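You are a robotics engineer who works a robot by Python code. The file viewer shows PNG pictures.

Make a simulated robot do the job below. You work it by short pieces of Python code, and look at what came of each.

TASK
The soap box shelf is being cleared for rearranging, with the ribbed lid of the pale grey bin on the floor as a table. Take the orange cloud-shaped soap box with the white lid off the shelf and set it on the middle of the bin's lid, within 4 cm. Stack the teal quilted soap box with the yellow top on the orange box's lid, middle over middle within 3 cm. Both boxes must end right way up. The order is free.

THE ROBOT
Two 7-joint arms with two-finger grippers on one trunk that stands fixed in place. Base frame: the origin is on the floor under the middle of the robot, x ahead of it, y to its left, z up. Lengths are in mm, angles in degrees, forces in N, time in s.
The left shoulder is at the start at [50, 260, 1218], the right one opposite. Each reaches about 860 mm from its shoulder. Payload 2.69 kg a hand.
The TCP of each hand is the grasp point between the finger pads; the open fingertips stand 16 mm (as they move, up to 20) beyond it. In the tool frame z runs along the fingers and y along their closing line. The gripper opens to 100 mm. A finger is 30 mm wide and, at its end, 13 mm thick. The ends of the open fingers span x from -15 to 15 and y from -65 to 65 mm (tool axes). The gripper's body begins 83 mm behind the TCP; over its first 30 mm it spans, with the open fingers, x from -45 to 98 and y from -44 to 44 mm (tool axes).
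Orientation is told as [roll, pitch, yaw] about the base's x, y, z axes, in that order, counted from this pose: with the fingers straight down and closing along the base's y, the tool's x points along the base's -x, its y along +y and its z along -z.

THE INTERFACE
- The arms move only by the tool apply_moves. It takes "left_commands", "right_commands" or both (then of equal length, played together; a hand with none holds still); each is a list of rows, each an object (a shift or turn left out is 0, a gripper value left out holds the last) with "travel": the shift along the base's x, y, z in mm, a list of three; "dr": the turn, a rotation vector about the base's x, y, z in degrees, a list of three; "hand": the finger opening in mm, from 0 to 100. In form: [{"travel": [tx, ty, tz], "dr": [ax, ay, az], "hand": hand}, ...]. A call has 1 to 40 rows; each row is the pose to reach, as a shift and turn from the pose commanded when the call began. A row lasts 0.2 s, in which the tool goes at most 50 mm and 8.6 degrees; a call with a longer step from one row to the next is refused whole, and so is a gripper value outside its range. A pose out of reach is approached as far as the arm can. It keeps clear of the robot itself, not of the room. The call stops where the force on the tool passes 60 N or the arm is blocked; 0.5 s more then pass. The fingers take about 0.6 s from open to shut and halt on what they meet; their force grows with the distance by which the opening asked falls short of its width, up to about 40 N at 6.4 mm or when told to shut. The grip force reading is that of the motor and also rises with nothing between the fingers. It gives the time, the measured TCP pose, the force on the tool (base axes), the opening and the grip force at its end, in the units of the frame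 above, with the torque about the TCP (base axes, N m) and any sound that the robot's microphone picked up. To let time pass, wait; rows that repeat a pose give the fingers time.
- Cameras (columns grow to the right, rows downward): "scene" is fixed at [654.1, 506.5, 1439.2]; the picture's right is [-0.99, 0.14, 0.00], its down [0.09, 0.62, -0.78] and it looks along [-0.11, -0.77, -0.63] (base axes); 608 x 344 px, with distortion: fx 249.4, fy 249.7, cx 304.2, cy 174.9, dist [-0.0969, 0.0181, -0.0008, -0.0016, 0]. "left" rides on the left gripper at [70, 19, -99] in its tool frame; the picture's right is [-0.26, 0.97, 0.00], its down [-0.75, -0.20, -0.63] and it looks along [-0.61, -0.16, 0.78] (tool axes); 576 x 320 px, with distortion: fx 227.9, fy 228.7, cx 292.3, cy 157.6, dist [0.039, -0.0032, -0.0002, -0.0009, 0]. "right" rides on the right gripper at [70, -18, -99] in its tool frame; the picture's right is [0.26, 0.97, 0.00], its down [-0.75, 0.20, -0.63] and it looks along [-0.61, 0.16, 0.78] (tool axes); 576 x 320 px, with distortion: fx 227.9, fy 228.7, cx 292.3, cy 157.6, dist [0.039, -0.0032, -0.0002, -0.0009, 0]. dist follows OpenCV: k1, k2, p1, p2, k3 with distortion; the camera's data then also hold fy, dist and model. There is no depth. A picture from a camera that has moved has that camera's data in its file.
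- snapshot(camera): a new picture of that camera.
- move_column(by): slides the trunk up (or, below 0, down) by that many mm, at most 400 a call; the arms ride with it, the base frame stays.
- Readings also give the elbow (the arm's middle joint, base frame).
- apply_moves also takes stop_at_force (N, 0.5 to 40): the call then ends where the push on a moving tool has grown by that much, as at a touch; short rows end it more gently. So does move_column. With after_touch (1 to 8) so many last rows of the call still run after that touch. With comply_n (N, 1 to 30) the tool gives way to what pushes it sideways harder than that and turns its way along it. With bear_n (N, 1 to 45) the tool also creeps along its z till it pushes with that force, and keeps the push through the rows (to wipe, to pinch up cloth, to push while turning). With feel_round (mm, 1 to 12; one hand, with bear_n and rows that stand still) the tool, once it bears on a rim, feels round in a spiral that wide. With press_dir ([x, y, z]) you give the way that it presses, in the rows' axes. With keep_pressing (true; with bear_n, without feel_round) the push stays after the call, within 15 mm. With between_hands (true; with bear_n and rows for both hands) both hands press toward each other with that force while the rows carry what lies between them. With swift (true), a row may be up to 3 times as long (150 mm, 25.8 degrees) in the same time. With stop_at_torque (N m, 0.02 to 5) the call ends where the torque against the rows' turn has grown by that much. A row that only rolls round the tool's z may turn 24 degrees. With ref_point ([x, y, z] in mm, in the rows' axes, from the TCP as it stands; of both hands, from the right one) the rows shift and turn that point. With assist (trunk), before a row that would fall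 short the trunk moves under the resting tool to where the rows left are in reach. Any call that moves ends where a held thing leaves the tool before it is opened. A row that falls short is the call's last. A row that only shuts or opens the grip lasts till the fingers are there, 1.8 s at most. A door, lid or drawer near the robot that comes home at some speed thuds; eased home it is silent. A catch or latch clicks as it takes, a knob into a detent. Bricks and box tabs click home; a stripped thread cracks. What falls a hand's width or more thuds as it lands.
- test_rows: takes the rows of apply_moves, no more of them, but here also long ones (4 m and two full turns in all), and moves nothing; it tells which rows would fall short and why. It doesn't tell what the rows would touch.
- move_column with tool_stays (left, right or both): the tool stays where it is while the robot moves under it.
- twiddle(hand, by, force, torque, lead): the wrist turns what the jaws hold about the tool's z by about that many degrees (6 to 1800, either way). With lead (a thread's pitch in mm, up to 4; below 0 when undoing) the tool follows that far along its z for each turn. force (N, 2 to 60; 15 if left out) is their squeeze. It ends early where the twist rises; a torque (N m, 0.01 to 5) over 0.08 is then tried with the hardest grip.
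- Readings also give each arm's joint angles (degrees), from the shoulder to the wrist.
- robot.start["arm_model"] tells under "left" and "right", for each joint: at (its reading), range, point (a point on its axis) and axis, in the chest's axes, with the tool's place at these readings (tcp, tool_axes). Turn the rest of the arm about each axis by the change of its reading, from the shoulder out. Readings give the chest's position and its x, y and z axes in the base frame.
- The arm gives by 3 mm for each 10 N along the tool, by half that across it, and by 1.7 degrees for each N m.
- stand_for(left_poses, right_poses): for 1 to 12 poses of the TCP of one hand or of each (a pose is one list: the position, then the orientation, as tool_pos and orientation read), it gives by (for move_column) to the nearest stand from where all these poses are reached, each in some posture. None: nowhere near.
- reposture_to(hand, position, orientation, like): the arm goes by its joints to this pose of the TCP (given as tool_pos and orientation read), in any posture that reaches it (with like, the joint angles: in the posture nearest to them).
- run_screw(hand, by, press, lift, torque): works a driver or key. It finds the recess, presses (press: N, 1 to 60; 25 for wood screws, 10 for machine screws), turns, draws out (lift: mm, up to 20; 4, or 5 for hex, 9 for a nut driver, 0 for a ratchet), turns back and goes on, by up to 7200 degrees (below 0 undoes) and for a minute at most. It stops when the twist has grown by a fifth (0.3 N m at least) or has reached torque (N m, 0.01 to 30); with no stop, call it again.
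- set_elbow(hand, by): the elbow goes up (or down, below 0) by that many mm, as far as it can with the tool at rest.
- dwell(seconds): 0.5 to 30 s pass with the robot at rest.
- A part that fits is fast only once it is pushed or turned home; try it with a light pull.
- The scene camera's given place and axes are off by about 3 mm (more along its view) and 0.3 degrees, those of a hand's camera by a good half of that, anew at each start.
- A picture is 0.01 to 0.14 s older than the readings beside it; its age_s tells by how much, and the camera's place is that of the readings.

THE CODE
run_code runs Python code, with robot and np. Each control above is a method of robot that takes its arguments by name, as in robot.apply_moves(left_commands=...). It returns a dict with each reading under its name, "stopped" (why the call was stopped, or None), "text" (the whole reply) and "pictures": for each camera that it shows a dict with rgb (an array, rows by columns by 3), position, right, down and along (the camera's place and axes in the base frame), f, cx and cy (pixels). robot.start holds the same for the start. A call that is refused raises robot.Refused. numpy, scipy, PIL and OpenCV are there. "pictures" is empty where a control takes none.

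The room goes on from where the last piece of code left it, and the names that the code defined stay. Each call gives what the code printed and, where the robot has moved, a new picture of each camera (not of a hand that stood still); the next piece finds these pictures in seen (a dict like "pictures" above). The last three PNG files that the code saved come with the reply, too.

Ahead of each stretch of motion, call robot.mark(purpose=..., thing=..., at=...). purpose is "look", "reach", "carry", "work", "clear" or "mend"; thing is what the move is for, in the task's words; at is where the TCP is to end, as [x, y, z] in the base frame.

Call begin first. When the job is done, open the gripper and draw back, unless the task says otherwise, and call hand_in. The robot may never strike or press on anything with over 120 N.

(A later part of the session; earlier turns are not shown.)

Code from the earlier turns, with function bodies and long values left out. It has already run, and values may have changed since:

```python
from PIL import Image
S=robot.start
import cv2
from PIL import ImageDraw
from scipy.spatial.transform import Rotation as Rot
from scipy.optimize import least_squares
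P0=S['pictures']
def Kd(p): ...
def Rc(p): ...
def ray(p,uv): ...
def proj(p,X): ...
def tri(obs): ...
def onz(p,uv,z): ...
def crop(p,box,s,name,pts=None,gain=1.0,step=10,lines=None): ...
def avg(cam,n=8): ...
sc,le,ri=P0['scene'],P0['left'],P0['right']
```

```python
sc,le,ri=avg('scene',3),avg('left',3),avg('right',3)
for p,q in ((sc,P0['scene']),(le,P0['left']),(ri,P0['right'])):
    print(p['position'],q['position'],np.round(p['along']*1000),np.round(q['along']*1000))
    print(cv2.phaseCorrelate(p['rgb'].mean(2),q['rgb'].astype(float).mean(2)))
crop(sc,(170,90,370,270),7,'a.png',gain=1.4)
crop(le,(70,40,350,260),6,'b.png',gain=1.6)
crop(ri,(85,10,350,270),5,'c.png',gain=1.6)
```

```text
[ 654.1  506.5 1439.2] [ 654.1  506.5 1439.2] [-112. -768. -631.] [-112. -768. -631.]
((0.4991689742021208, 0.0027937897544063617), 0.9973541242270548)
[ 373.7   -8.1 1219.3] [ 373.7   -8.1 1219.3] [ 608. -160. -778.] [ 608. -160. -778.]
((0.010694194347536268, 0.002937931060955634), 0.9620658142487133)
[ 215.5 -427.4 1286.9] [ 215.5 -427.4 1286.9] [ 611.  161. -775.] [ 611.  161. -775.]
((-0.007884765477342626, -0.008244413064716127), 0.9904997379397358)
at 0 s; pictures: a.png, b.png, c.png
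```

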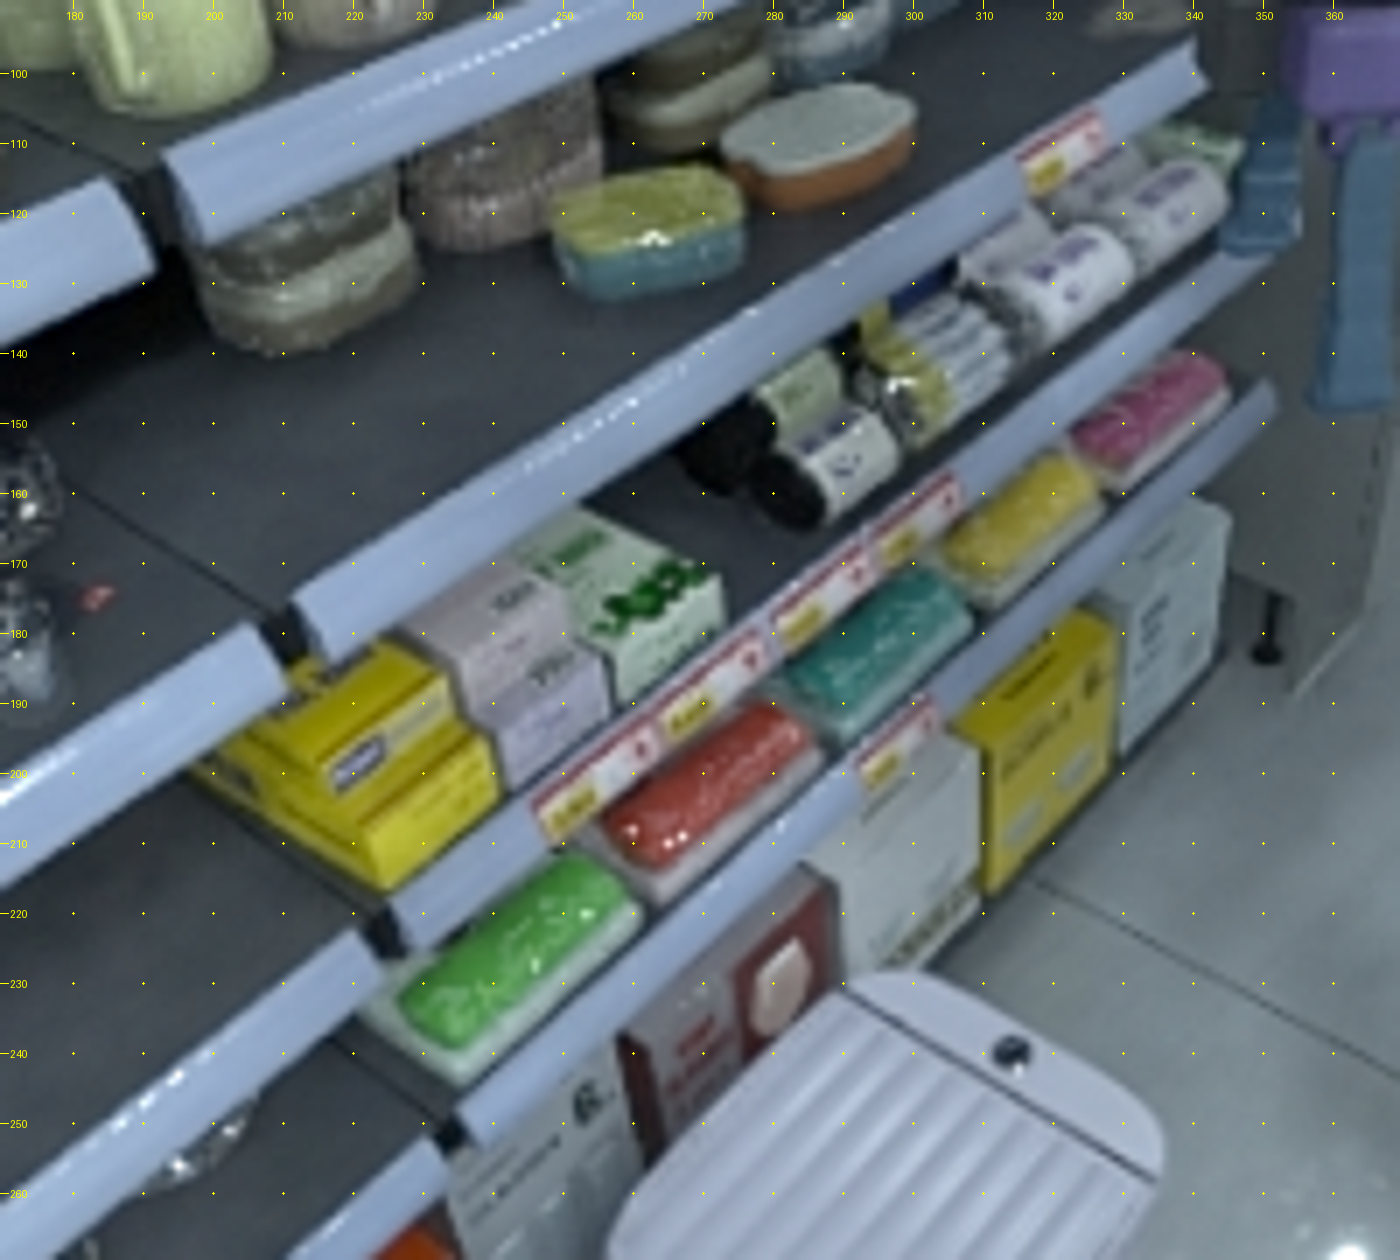

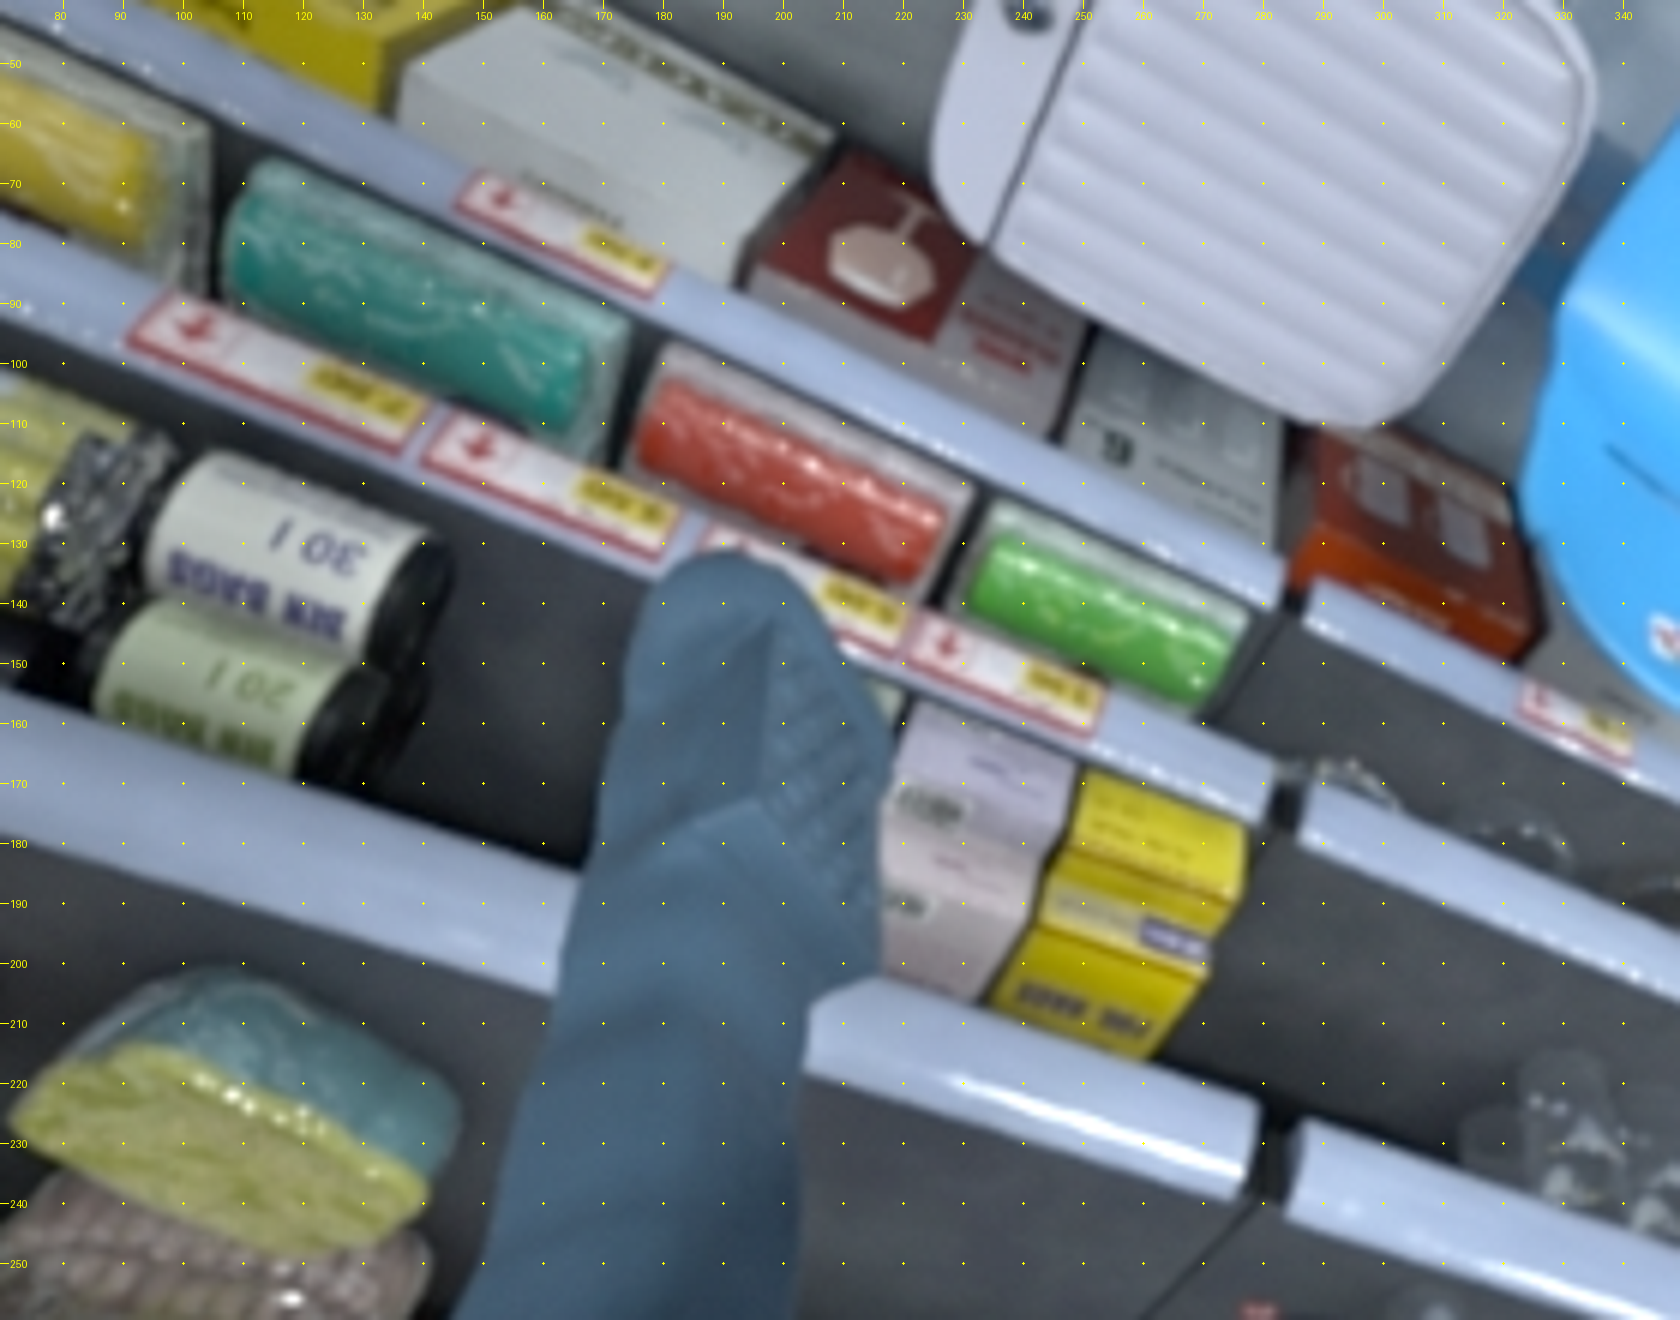

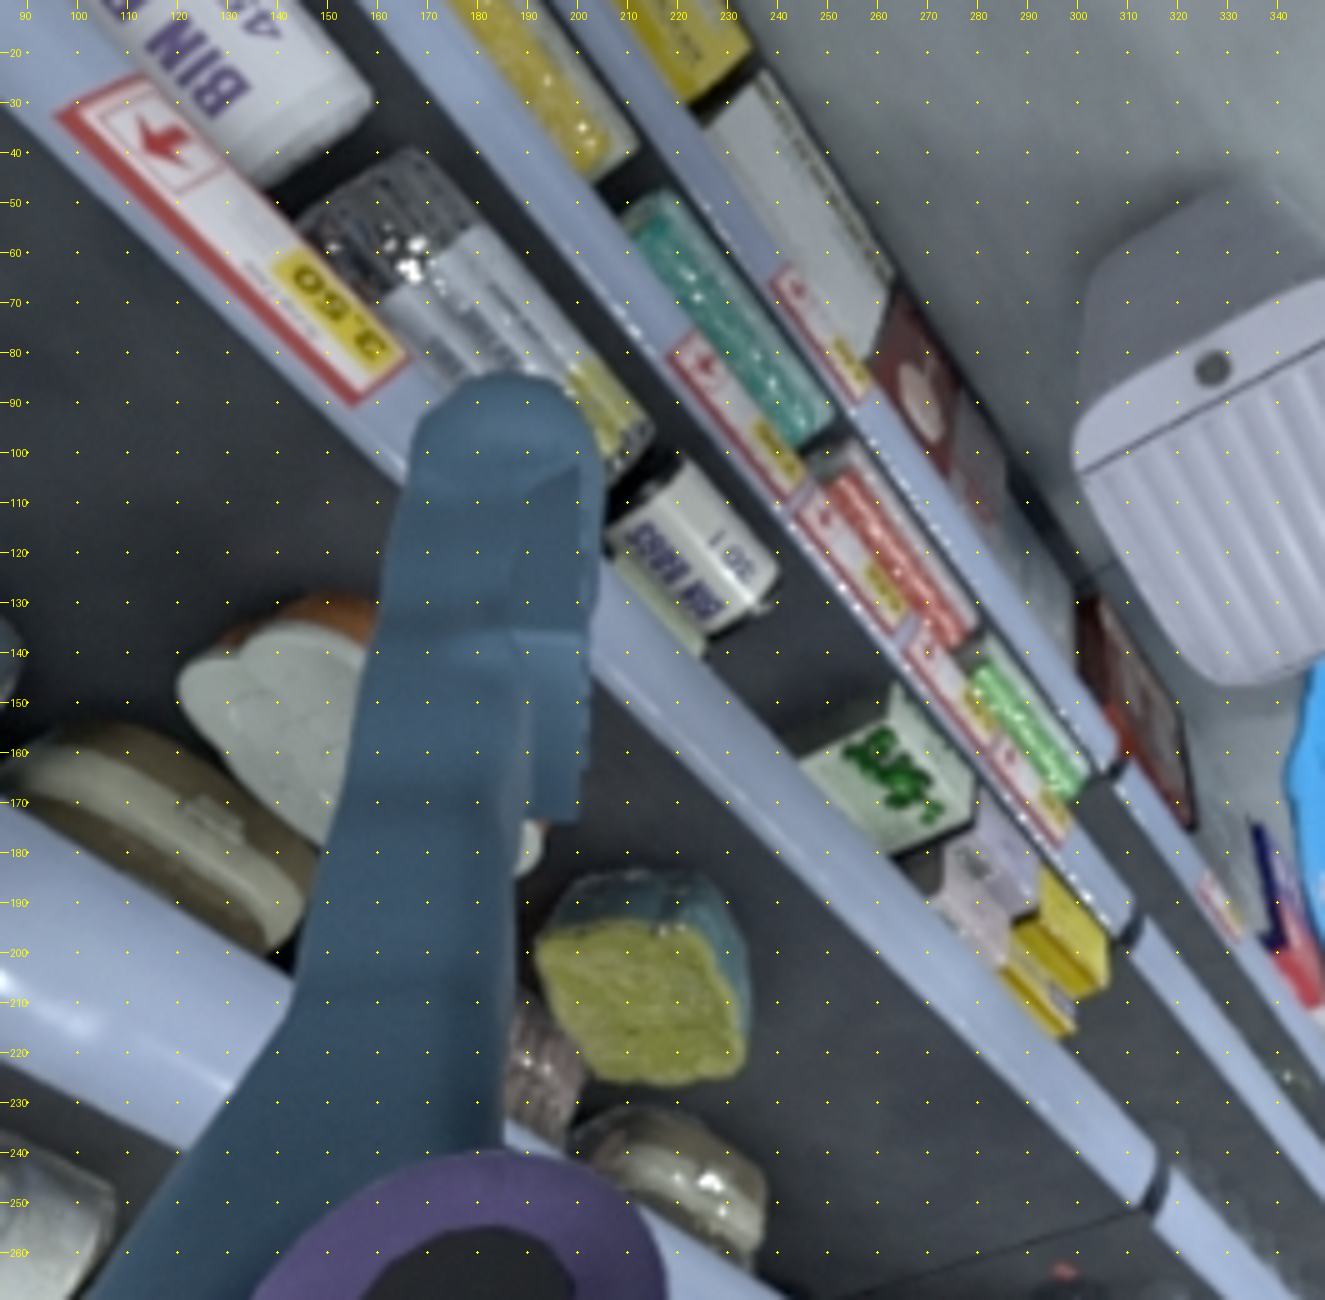

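```python
obs={'button':[(314.1,240),(240.7,40.3),(327.1,83.3)],
'seam1':[(289.3,230.7),(233.7,80.8),(300.3,104.5)],
'seam2':[(334.7,258.5),None,(363,70.7)],
'railT':[(211.3,174.5),(275.3,239.5),(312,251)],
'railB':[(216,184),(279.3,223),(316,240.5)],
'rail2T':[(205,178.5),(283.7,242.3),(315,254.5)],
'a1':[(305,161),(102.3,94.3),(225,82)],
'a2':[(292,171.5),(149.5,113.5),(249.7,113)],
'a4':[(261,196.6),(227.3,146.8),(286,160.5)],
'y1':[(298,167.3),(130.5,105.3),(240,99)],
'y2':[(284,179),(173.8,123.3),(261.3,127.5)],
'y4':[(251.3,205.5),(246,154),(295.3,171)],
'la':[(301.8,191.7),(153.3,72.5),(243.7,67)],
'ly':[(295.3,199.3),(173,82),(254.5,82.5)],
'red':[(183.3,175),(279.3,258),(297.3,263.7)],
'ta':[(325.5,108.5),None,(117,38.5)],
'ty':[(318.9,113.9),None,(151.5,71.5)],
'chairlabel':[(204.7,308.3),(353.5,149),(352,191.5)],
}
names=list(obs);cams=[sc,le,ri]
def corr(p,d):
    q=dict(p);R=Rot.from_rotvec(np.radians(d[:3])).as_matrix()
    for k in('right','down','along'):q[k]=R@np.array(p[k])
    q['position']=np.array(p['position'])+d[3:];return q
X0=np.array([tri([(c,o) for c,o in zip(cams,obs[n]) if o])[0] for n in names])
def res(x):
    D=x[:18].reshape(3,6);X=x[18:].reshape(-1,3);r=[]
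    for i,c in enumerate(cams):
        q=corr(c,D[i]);uv=proj(q,X)
        for j,n in enumerate(names):
            if obs[n][i]: r+=list((uv[j]-obs[n][i])/0.4)
        r+=list(D[i,:3]/(0.3 if i==0 else 0.22))+list(D[i,3:]/(3.5 if i==0 else 2))
    z=dict(zip(names,X[:,2]))
    r+=[(z['a1']-z['a4'])/2,(z['y1']-z['y4'])/2,(z['seam1']-z['seam2'])/2]
    return np.array(r)
s=least_squares(res,np.r_[np.zeros(18),X0.ravel()])
D0=s.x[:18].reshape(3,6);print(np.round(D0,2).tolist(),s.cost)
for n,X in zip(names,s.x[18:].reshape(-1,3)):print(n,X)
scC,leC,riC=[corr(c,d) for c,d in zip(cams,D0)]
```

```text
[[0.52, -0.25, -0.11, 0.0, 0.16, -3.24], [-0.11, -0.14, 0.01, 1.03, 0.11, 1.58], [-0.07, 0.25, 0.13, -1.03, -0.16, -0.52]] 17.533409294642045
button [ 502.2 -211.5  415.2]
seam1 [ 616.2 -287.6  412.2]
seam2 [425.2 -97.  411.7]
railT [ 875.9 -185.   898.5]
railB [ 864.7 -172.2  862.8]
rail2T [ 895.1 -168.2  897.6]
a1 [ 497.3 -548.9  647.4]
a2 [ 574.1 -468.   649.1]
a4 [ 732.5 -312.6  647. ]
y1 [ 540.3 -503.1  644.8]
y2 [ 619.1 -424.5  644.5]
y4 [ 775.1 -266.8  644.9]
la [ 517.6 -527.5  440.3]
ly [ 562.  -482.   438.8]
red [ 977.9 -205.2  892.8]
ta [ 369.9 -671.7  881.4]
ty [ 413.  -630.7  874. ]
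chairlabel [969.   88.6 489.6]
at 0 s; pictures: none, as the robot has not moved
```

```python
ang=np.radians(45.1)
U=np.array([np.cos(ang),np.sin(ang),0]);N=np.array([np.sin(ang),-np.cos(ang),0]);Z=np.array([0,0,1.])
def sh(X): X=np.array(X);return np.stack([X@U,X@N,X[...,2]],-1)
def ba(u,n,z): return u*U+n*N+z*Z
for n,X in zip(names,s.x[18:].reshape(-1,3)):print(n,sh(X))
def ortho(p,z,ur,nr,sc_=3,gain=1.5,step=20):
    # picture: columns = -u (as the robot faces the shelf), rows = -n
    us=np.arange(ur[1],ur[0],-1/sc_);ns=np.arange(nr[1],nr[0],-1/sc_)
    uu,nn=np.meshgrid(us,ns)
    X=uu[...,None]*U+nn[...,None]*N+z*Z
    uv=proj(p,X.reshape(-1,3)).reshape(*uu.shape,2).astype(np.float32)
    a=cv2.remap(p['rgb'].astype(np.float32),uv[...,0],uv[...,1],cv2.INTER_CUBIC)/255
    im=Image.fromarray((np.clip(a*gain,0,1)**.8*255).astype(np.uint8));d=ImageDraw.Draw(im)
    for u in range((ur[0]//step+1)*step,ur[1],step):
        x=(ur[1]-u)*sc_;d.text((x-8,2),str(u),fill='yellow')
        for n in range((nr[0]//step+1)*step,nr[1],step):
            y=(nr[1]-n)*sc_;d.ellipse([x-1,y-1,x+1,y+1],fill='red')
    for n in range((nr[0]//step+1)*step,nr[1],step): d.text((2,(nr[1]-n)*sc_-5),str(n),fill='yellow')
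    return im
def cat(ims,name,ax=0): Image.fromarray(np.concatenate([np.array(i) for i in ims],ax)).save(name)
X,r=tri([(scC,(262,119)),(leC,(106,232)),(riC,(213,210))]);print('teal',X,sh(X),r)
X,r=tri([(scC,(277.5,112.5)),(leC,(53,217.3))]);print('orange notch',X,sh(X),r)
X,r=tri([(scC,(295.5,103)),(riC,(132,139.5))]);print('orange notch2',X,sh(X),r)
cat([ortho(p,935,(-140,260),(740,940),2.5) for p in (scC,leC,riC)],'a.png')
cat([ortho(p,412,(130,550),(320,690),1.5) for p in (scC,leC,riC)],'b.png',1)
```

```text
button [204.6 505.  415.2]
seam1 [231.3 639.5 412.2]
seam2 [231.4 369.7 411.7]
railT [487.2 751.  898.5]
railB [488.4 734.1 862.8]
rail2T [512.7 752.8 897.6]
a1 [-37.8 739.7 647.4]
a2 [ 73.7 737.  649.1]
a4 [295.6 739.5 647. ]
y1 [ 25.  737.9 644.8]
y2 [136.3 738.2 644.5]
y4 [358.1 737.4 644.9]
la [ -8.3 739.  440.3]
ly [ 55.3 738.4 438.8]
red [544.9 837.5 892.8]
ta [-214.7  736.1  881.4]
ty [-155.2  737.7  874. ]
chairlabel [746.7 623.8 489.6]
teal [ 693.5 -497.3  935.6] [137.3 842.2 935.6] [[-0.0, -0.2], [0.5, -0.4], [-0.0, -0.0]]
orange notch [ 622.7 -550.4  936.7] [ 49.7 829.6 936.7] [[-0.1, -0.4], [1.0, -0.9]]
orange notch2 [ 527.8 -651.8  930.4] [-89.1 834.  930.4] [[0.0, 0.0], [-0.1, 0.1]]
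at 0 s; pictures: a.png, b.png
```

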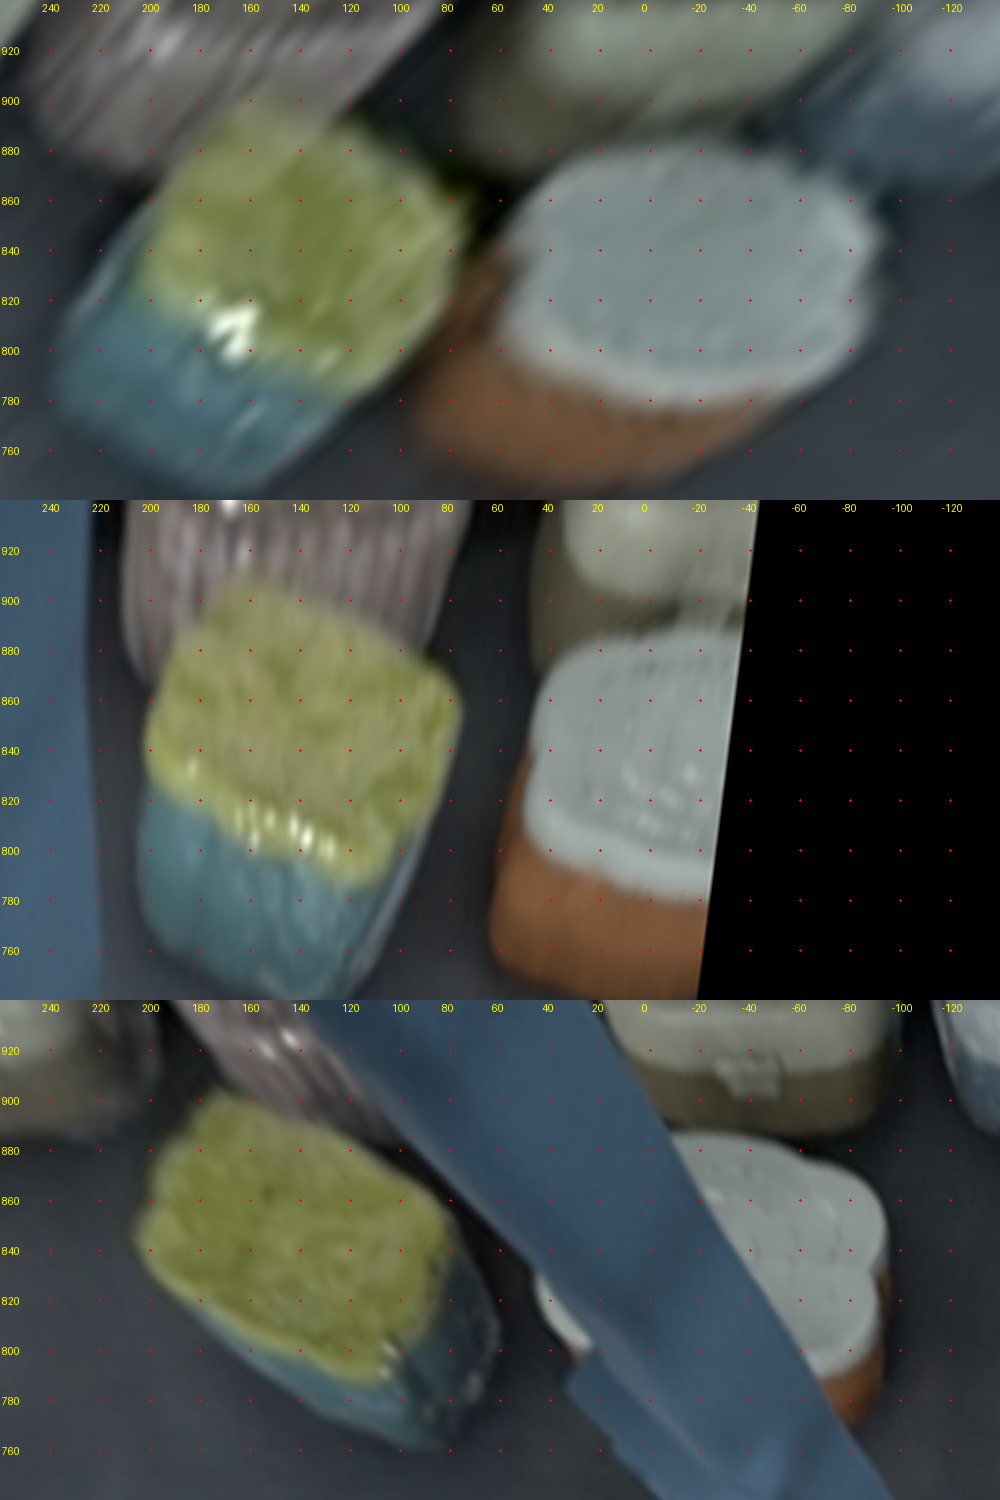

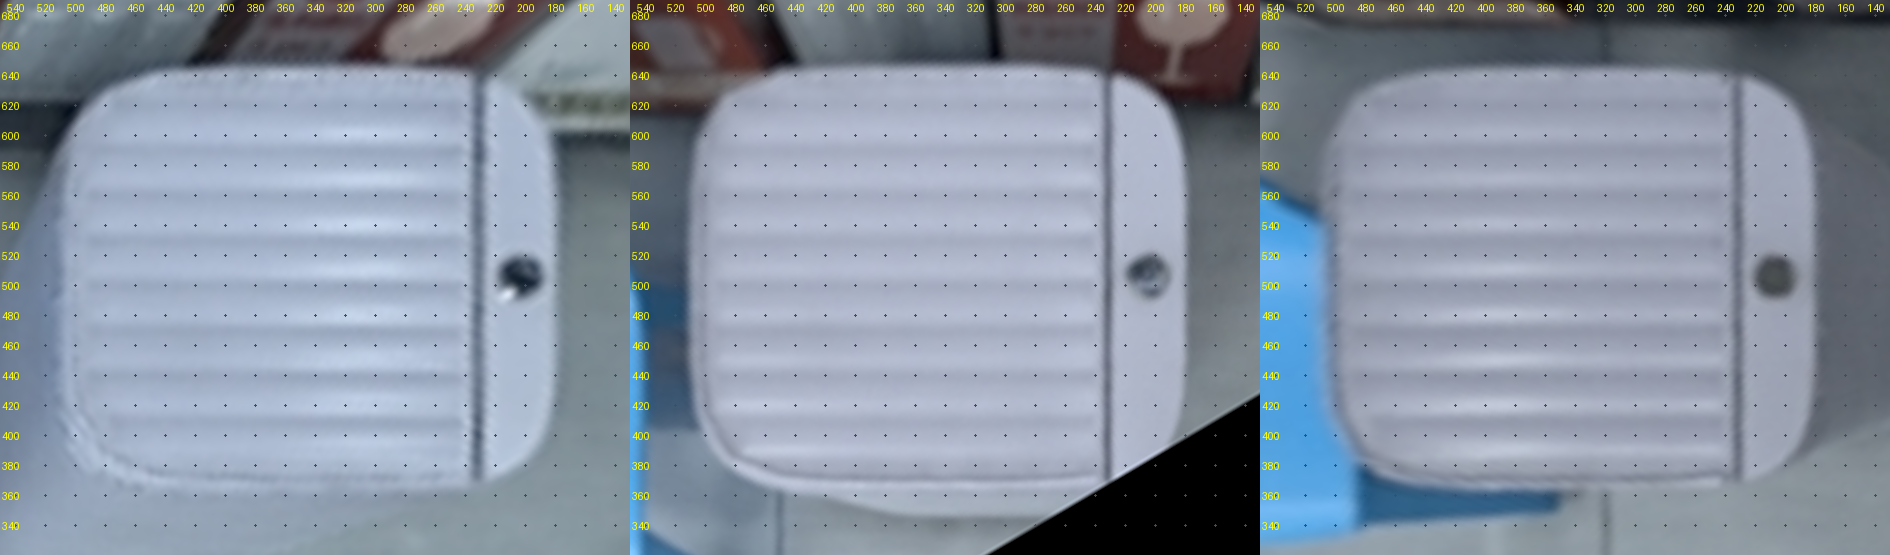

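```python
def line_nz(ob):
    A=[];b=[]
    for p,uv in ob:
        o,v=ray(p,uv);o=sh(o)[1:];v=sh(v)[1:];v/=np.linalg.norm(v);m=np.array([-v[1],v[0]]);A.append(m);b.append(m@o)
        print('  ',o,round(np.degrees(np.arctan2(v[1],v[0])),2))
    A=np.array(A);b=np.array(b);x=np.linalg.lstsq(A,b,rcond=None)[0];return x,A@x-b
print('upper rail bottom',line_nz([(scC,(199,124.5)),(scC,(254,100)),(leC,(0,296)),(leC,(117,311)),(riC,(90,172)),(riC,(143,206))]))
print('upper rail top',line_nz([(scC,(193,111.3)),(scC,(250,86.5)),(riC,(90,224)),(riC,(122,239))]))
print('own rail top',line_nz([(scC,(211.3,174.5)),(scC,(300,118.5)),(leC,(0,160)),(leC,(161,205.5)),(riC,(90,32)),(riC,(203,144)),(riC,(312,251))]))
def onu(p,uv,u):
    o,v=ray(p,uv);o=sh(o);v=sh(v);return o+v*(u-o[0])/v[0]
for uv in [(193,111.3),(199,124.5),(172,27),(177,44)]: print(onu(scC,uv,487))
cat([ortho(p,893,(-180,300),(740,1020),2) for p in (scC,leC,riC)],'a.png')
crop(sc,(240,90,310,140),20,'b.png',gain=1.5,step=5)
```

```text
[ 105.7 1436. ] -28.45
   [ 105.7 1436. ] -28.7
   [ 271.1 1220.9] -15.14
   [ 271.1 1220.9] -15.18
   [ 453.7 1286.4] -34.25
   [ 453.7 1286.4] -34.17
upper rail bottom (array([ 733.4, 1095.3]), array([-0.4,  2.6, -0.5, -0.2, -0.5, -1. ]))
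   [ 105.7 1436. ] -25.24
   [ 105.7 1436. ] -25.02
   [ 453.7 1286.4] -27.18
   [ 453.7 1286.4] -27.36
upper rail top (array([ 744.6, 1136.4]), array([ 1.5, -1.3, -0.6,  0.4]))
   [ 105.7 1436. ] -39.79
   [ 105.7 1436. ] -39.66
   [ 271.1 1220.9] -33.45
   [ 271.1 1220.9] -33.66
   [ 453.7 1286.4] -52.61
   [ 453.7 1286.4] -52.32
   [ 453.7 1286.4] -52.62
own rail top (array([745.6, 905.5]), array([ 1.9, -0.1, -1.7,  0.4,  0.5, -1.8,  0.6]))
[ 487.   747.9 1133.2]
[ 487.   735.2 1094.8]
[ 487.   736.6 1351.7]
[ 487.   734.2 1314.2]
at 0 s; pictures: a.png, b.png
```

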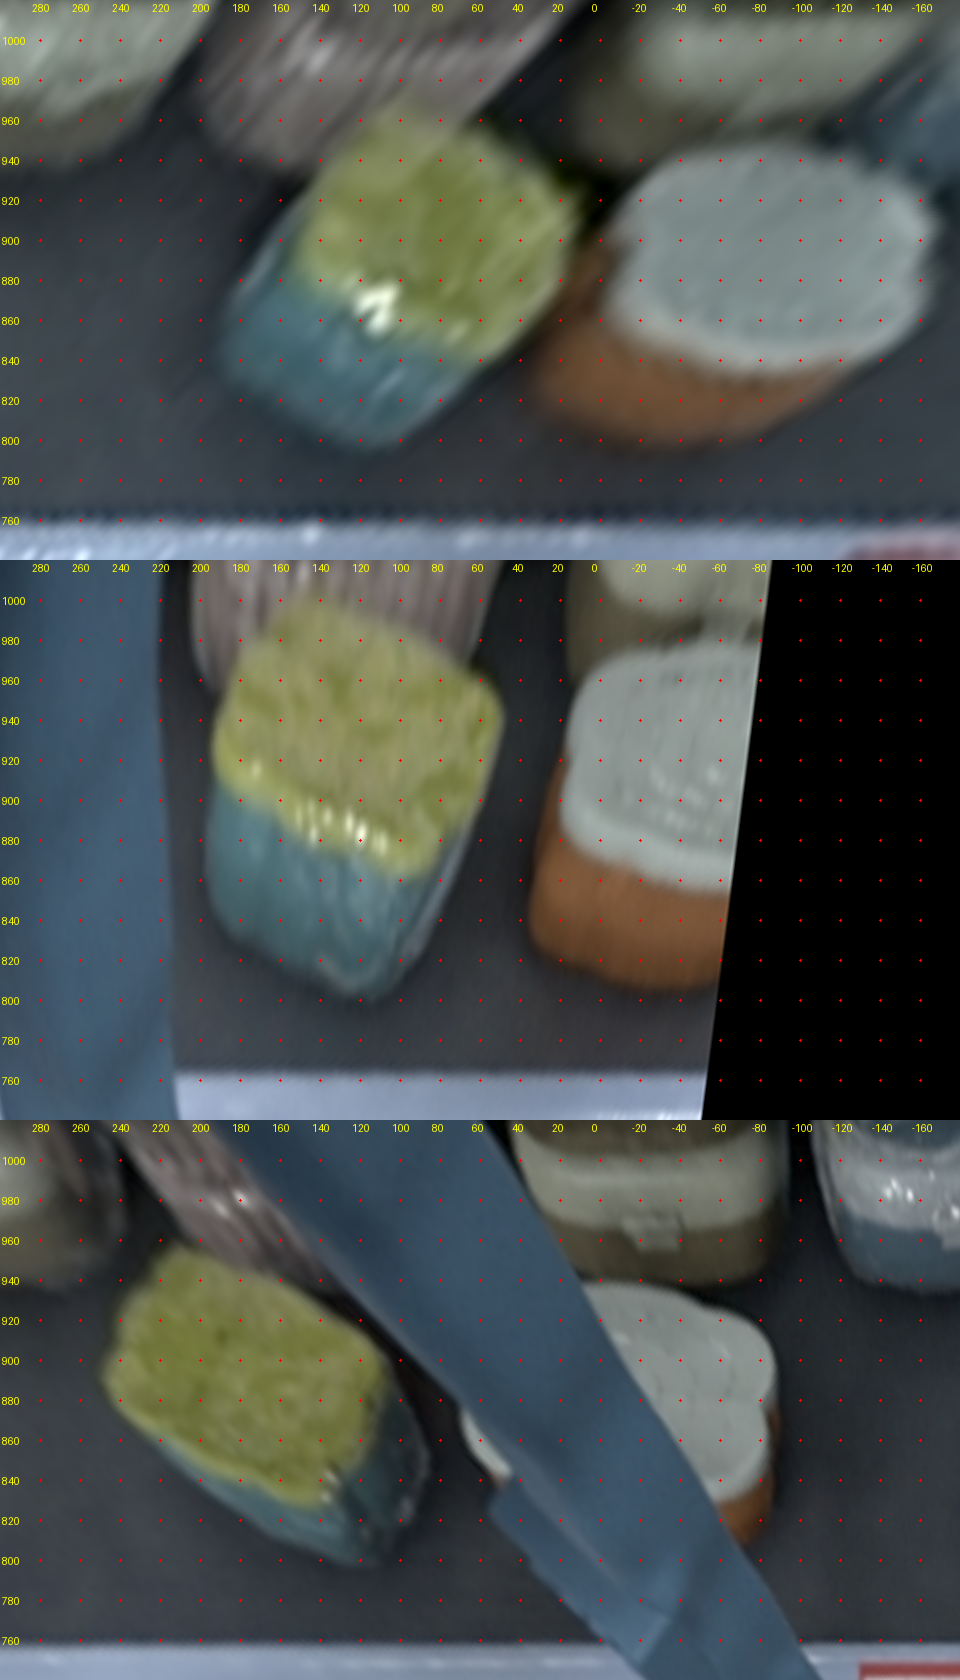

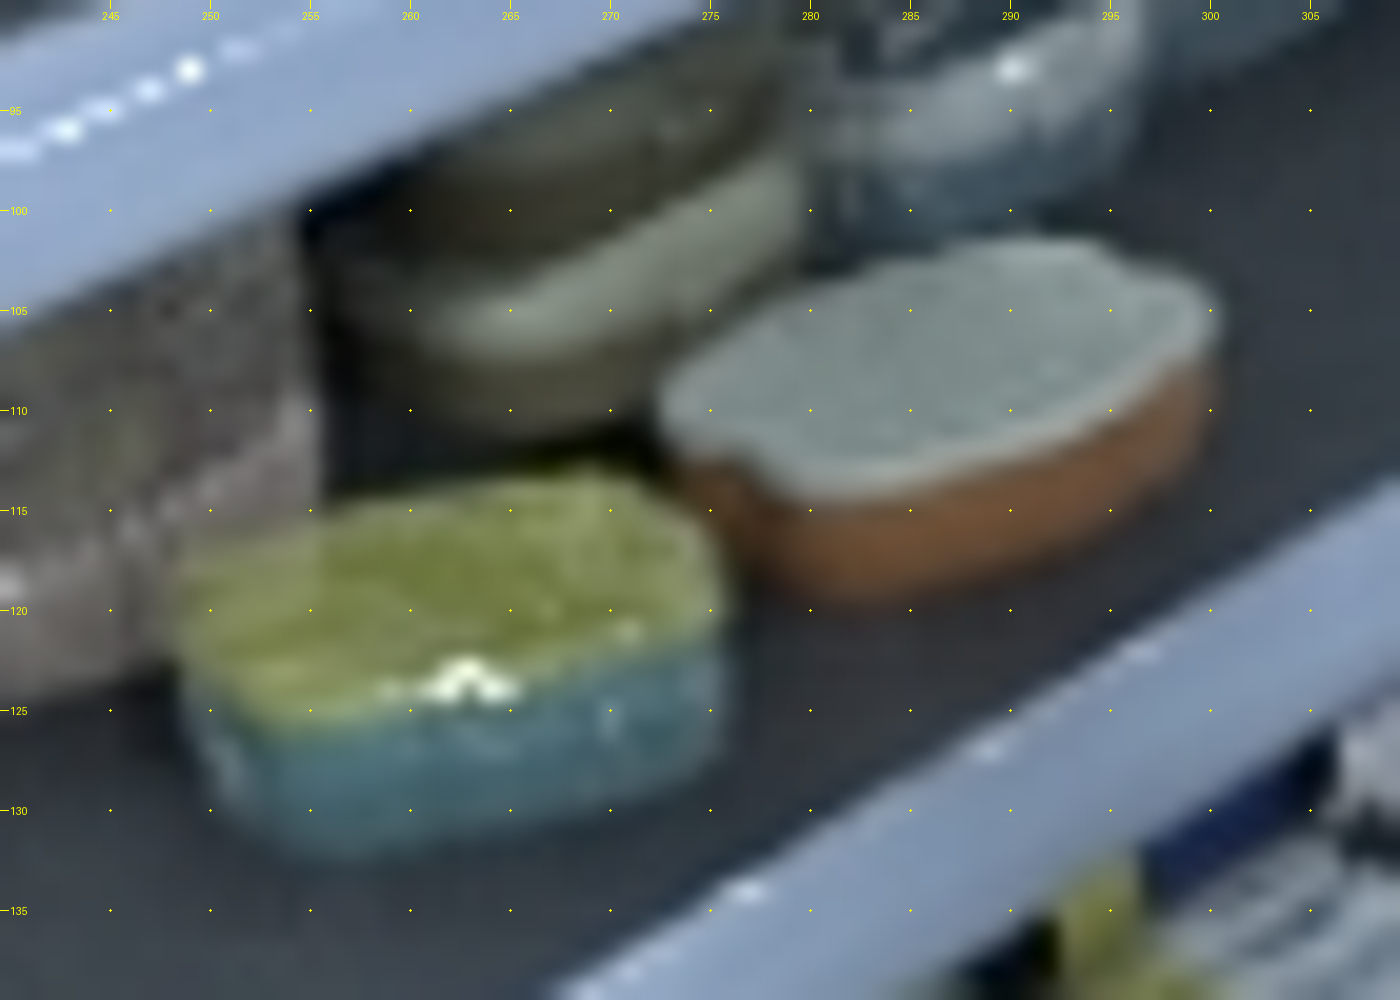

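```python
def line_uz(ob):
    A=[];b=[]
    for p,uv in ob:
        o,v=ray(p,uv);o=sh(o)[[0,2]];v=sh(v)[[0,2]];v/=np.linalg.norm(v);m=np.array([-v[1],v[0]]);A.append(m);b.append(m@o)
    A=np.array(A);b=np.array(b);x=np.linalg.lstsq(A,b,rcond=None)[0];return x,A@x-b
print('seam',line_uz([(scC,(190,166.3)),(scC,(205,175.3)),(leC,(260,259.5)),(leC,(275,243)),(riC,(260,266.5)),(riC,(305,253.8))]))
print('rail right end',sh(onz(scC,(340,95),901)))
crop(sc,(310,0,470,160),8,'a.png',gain=2)
crop(ri,(440,220,576,320),9,'b.png',gain=2)
ortho(scC,897,(-520,100),(700,1050),2).save('c.png')
```

```text
seam (array([500.2, 891.5]), array([-0.5,  1. , -1.8,  0.3,  1.9, -0.5]))
rail right end [-376.3  744.9  901. ]
at 0 s; pictures: a.png, b.png, c.png
```

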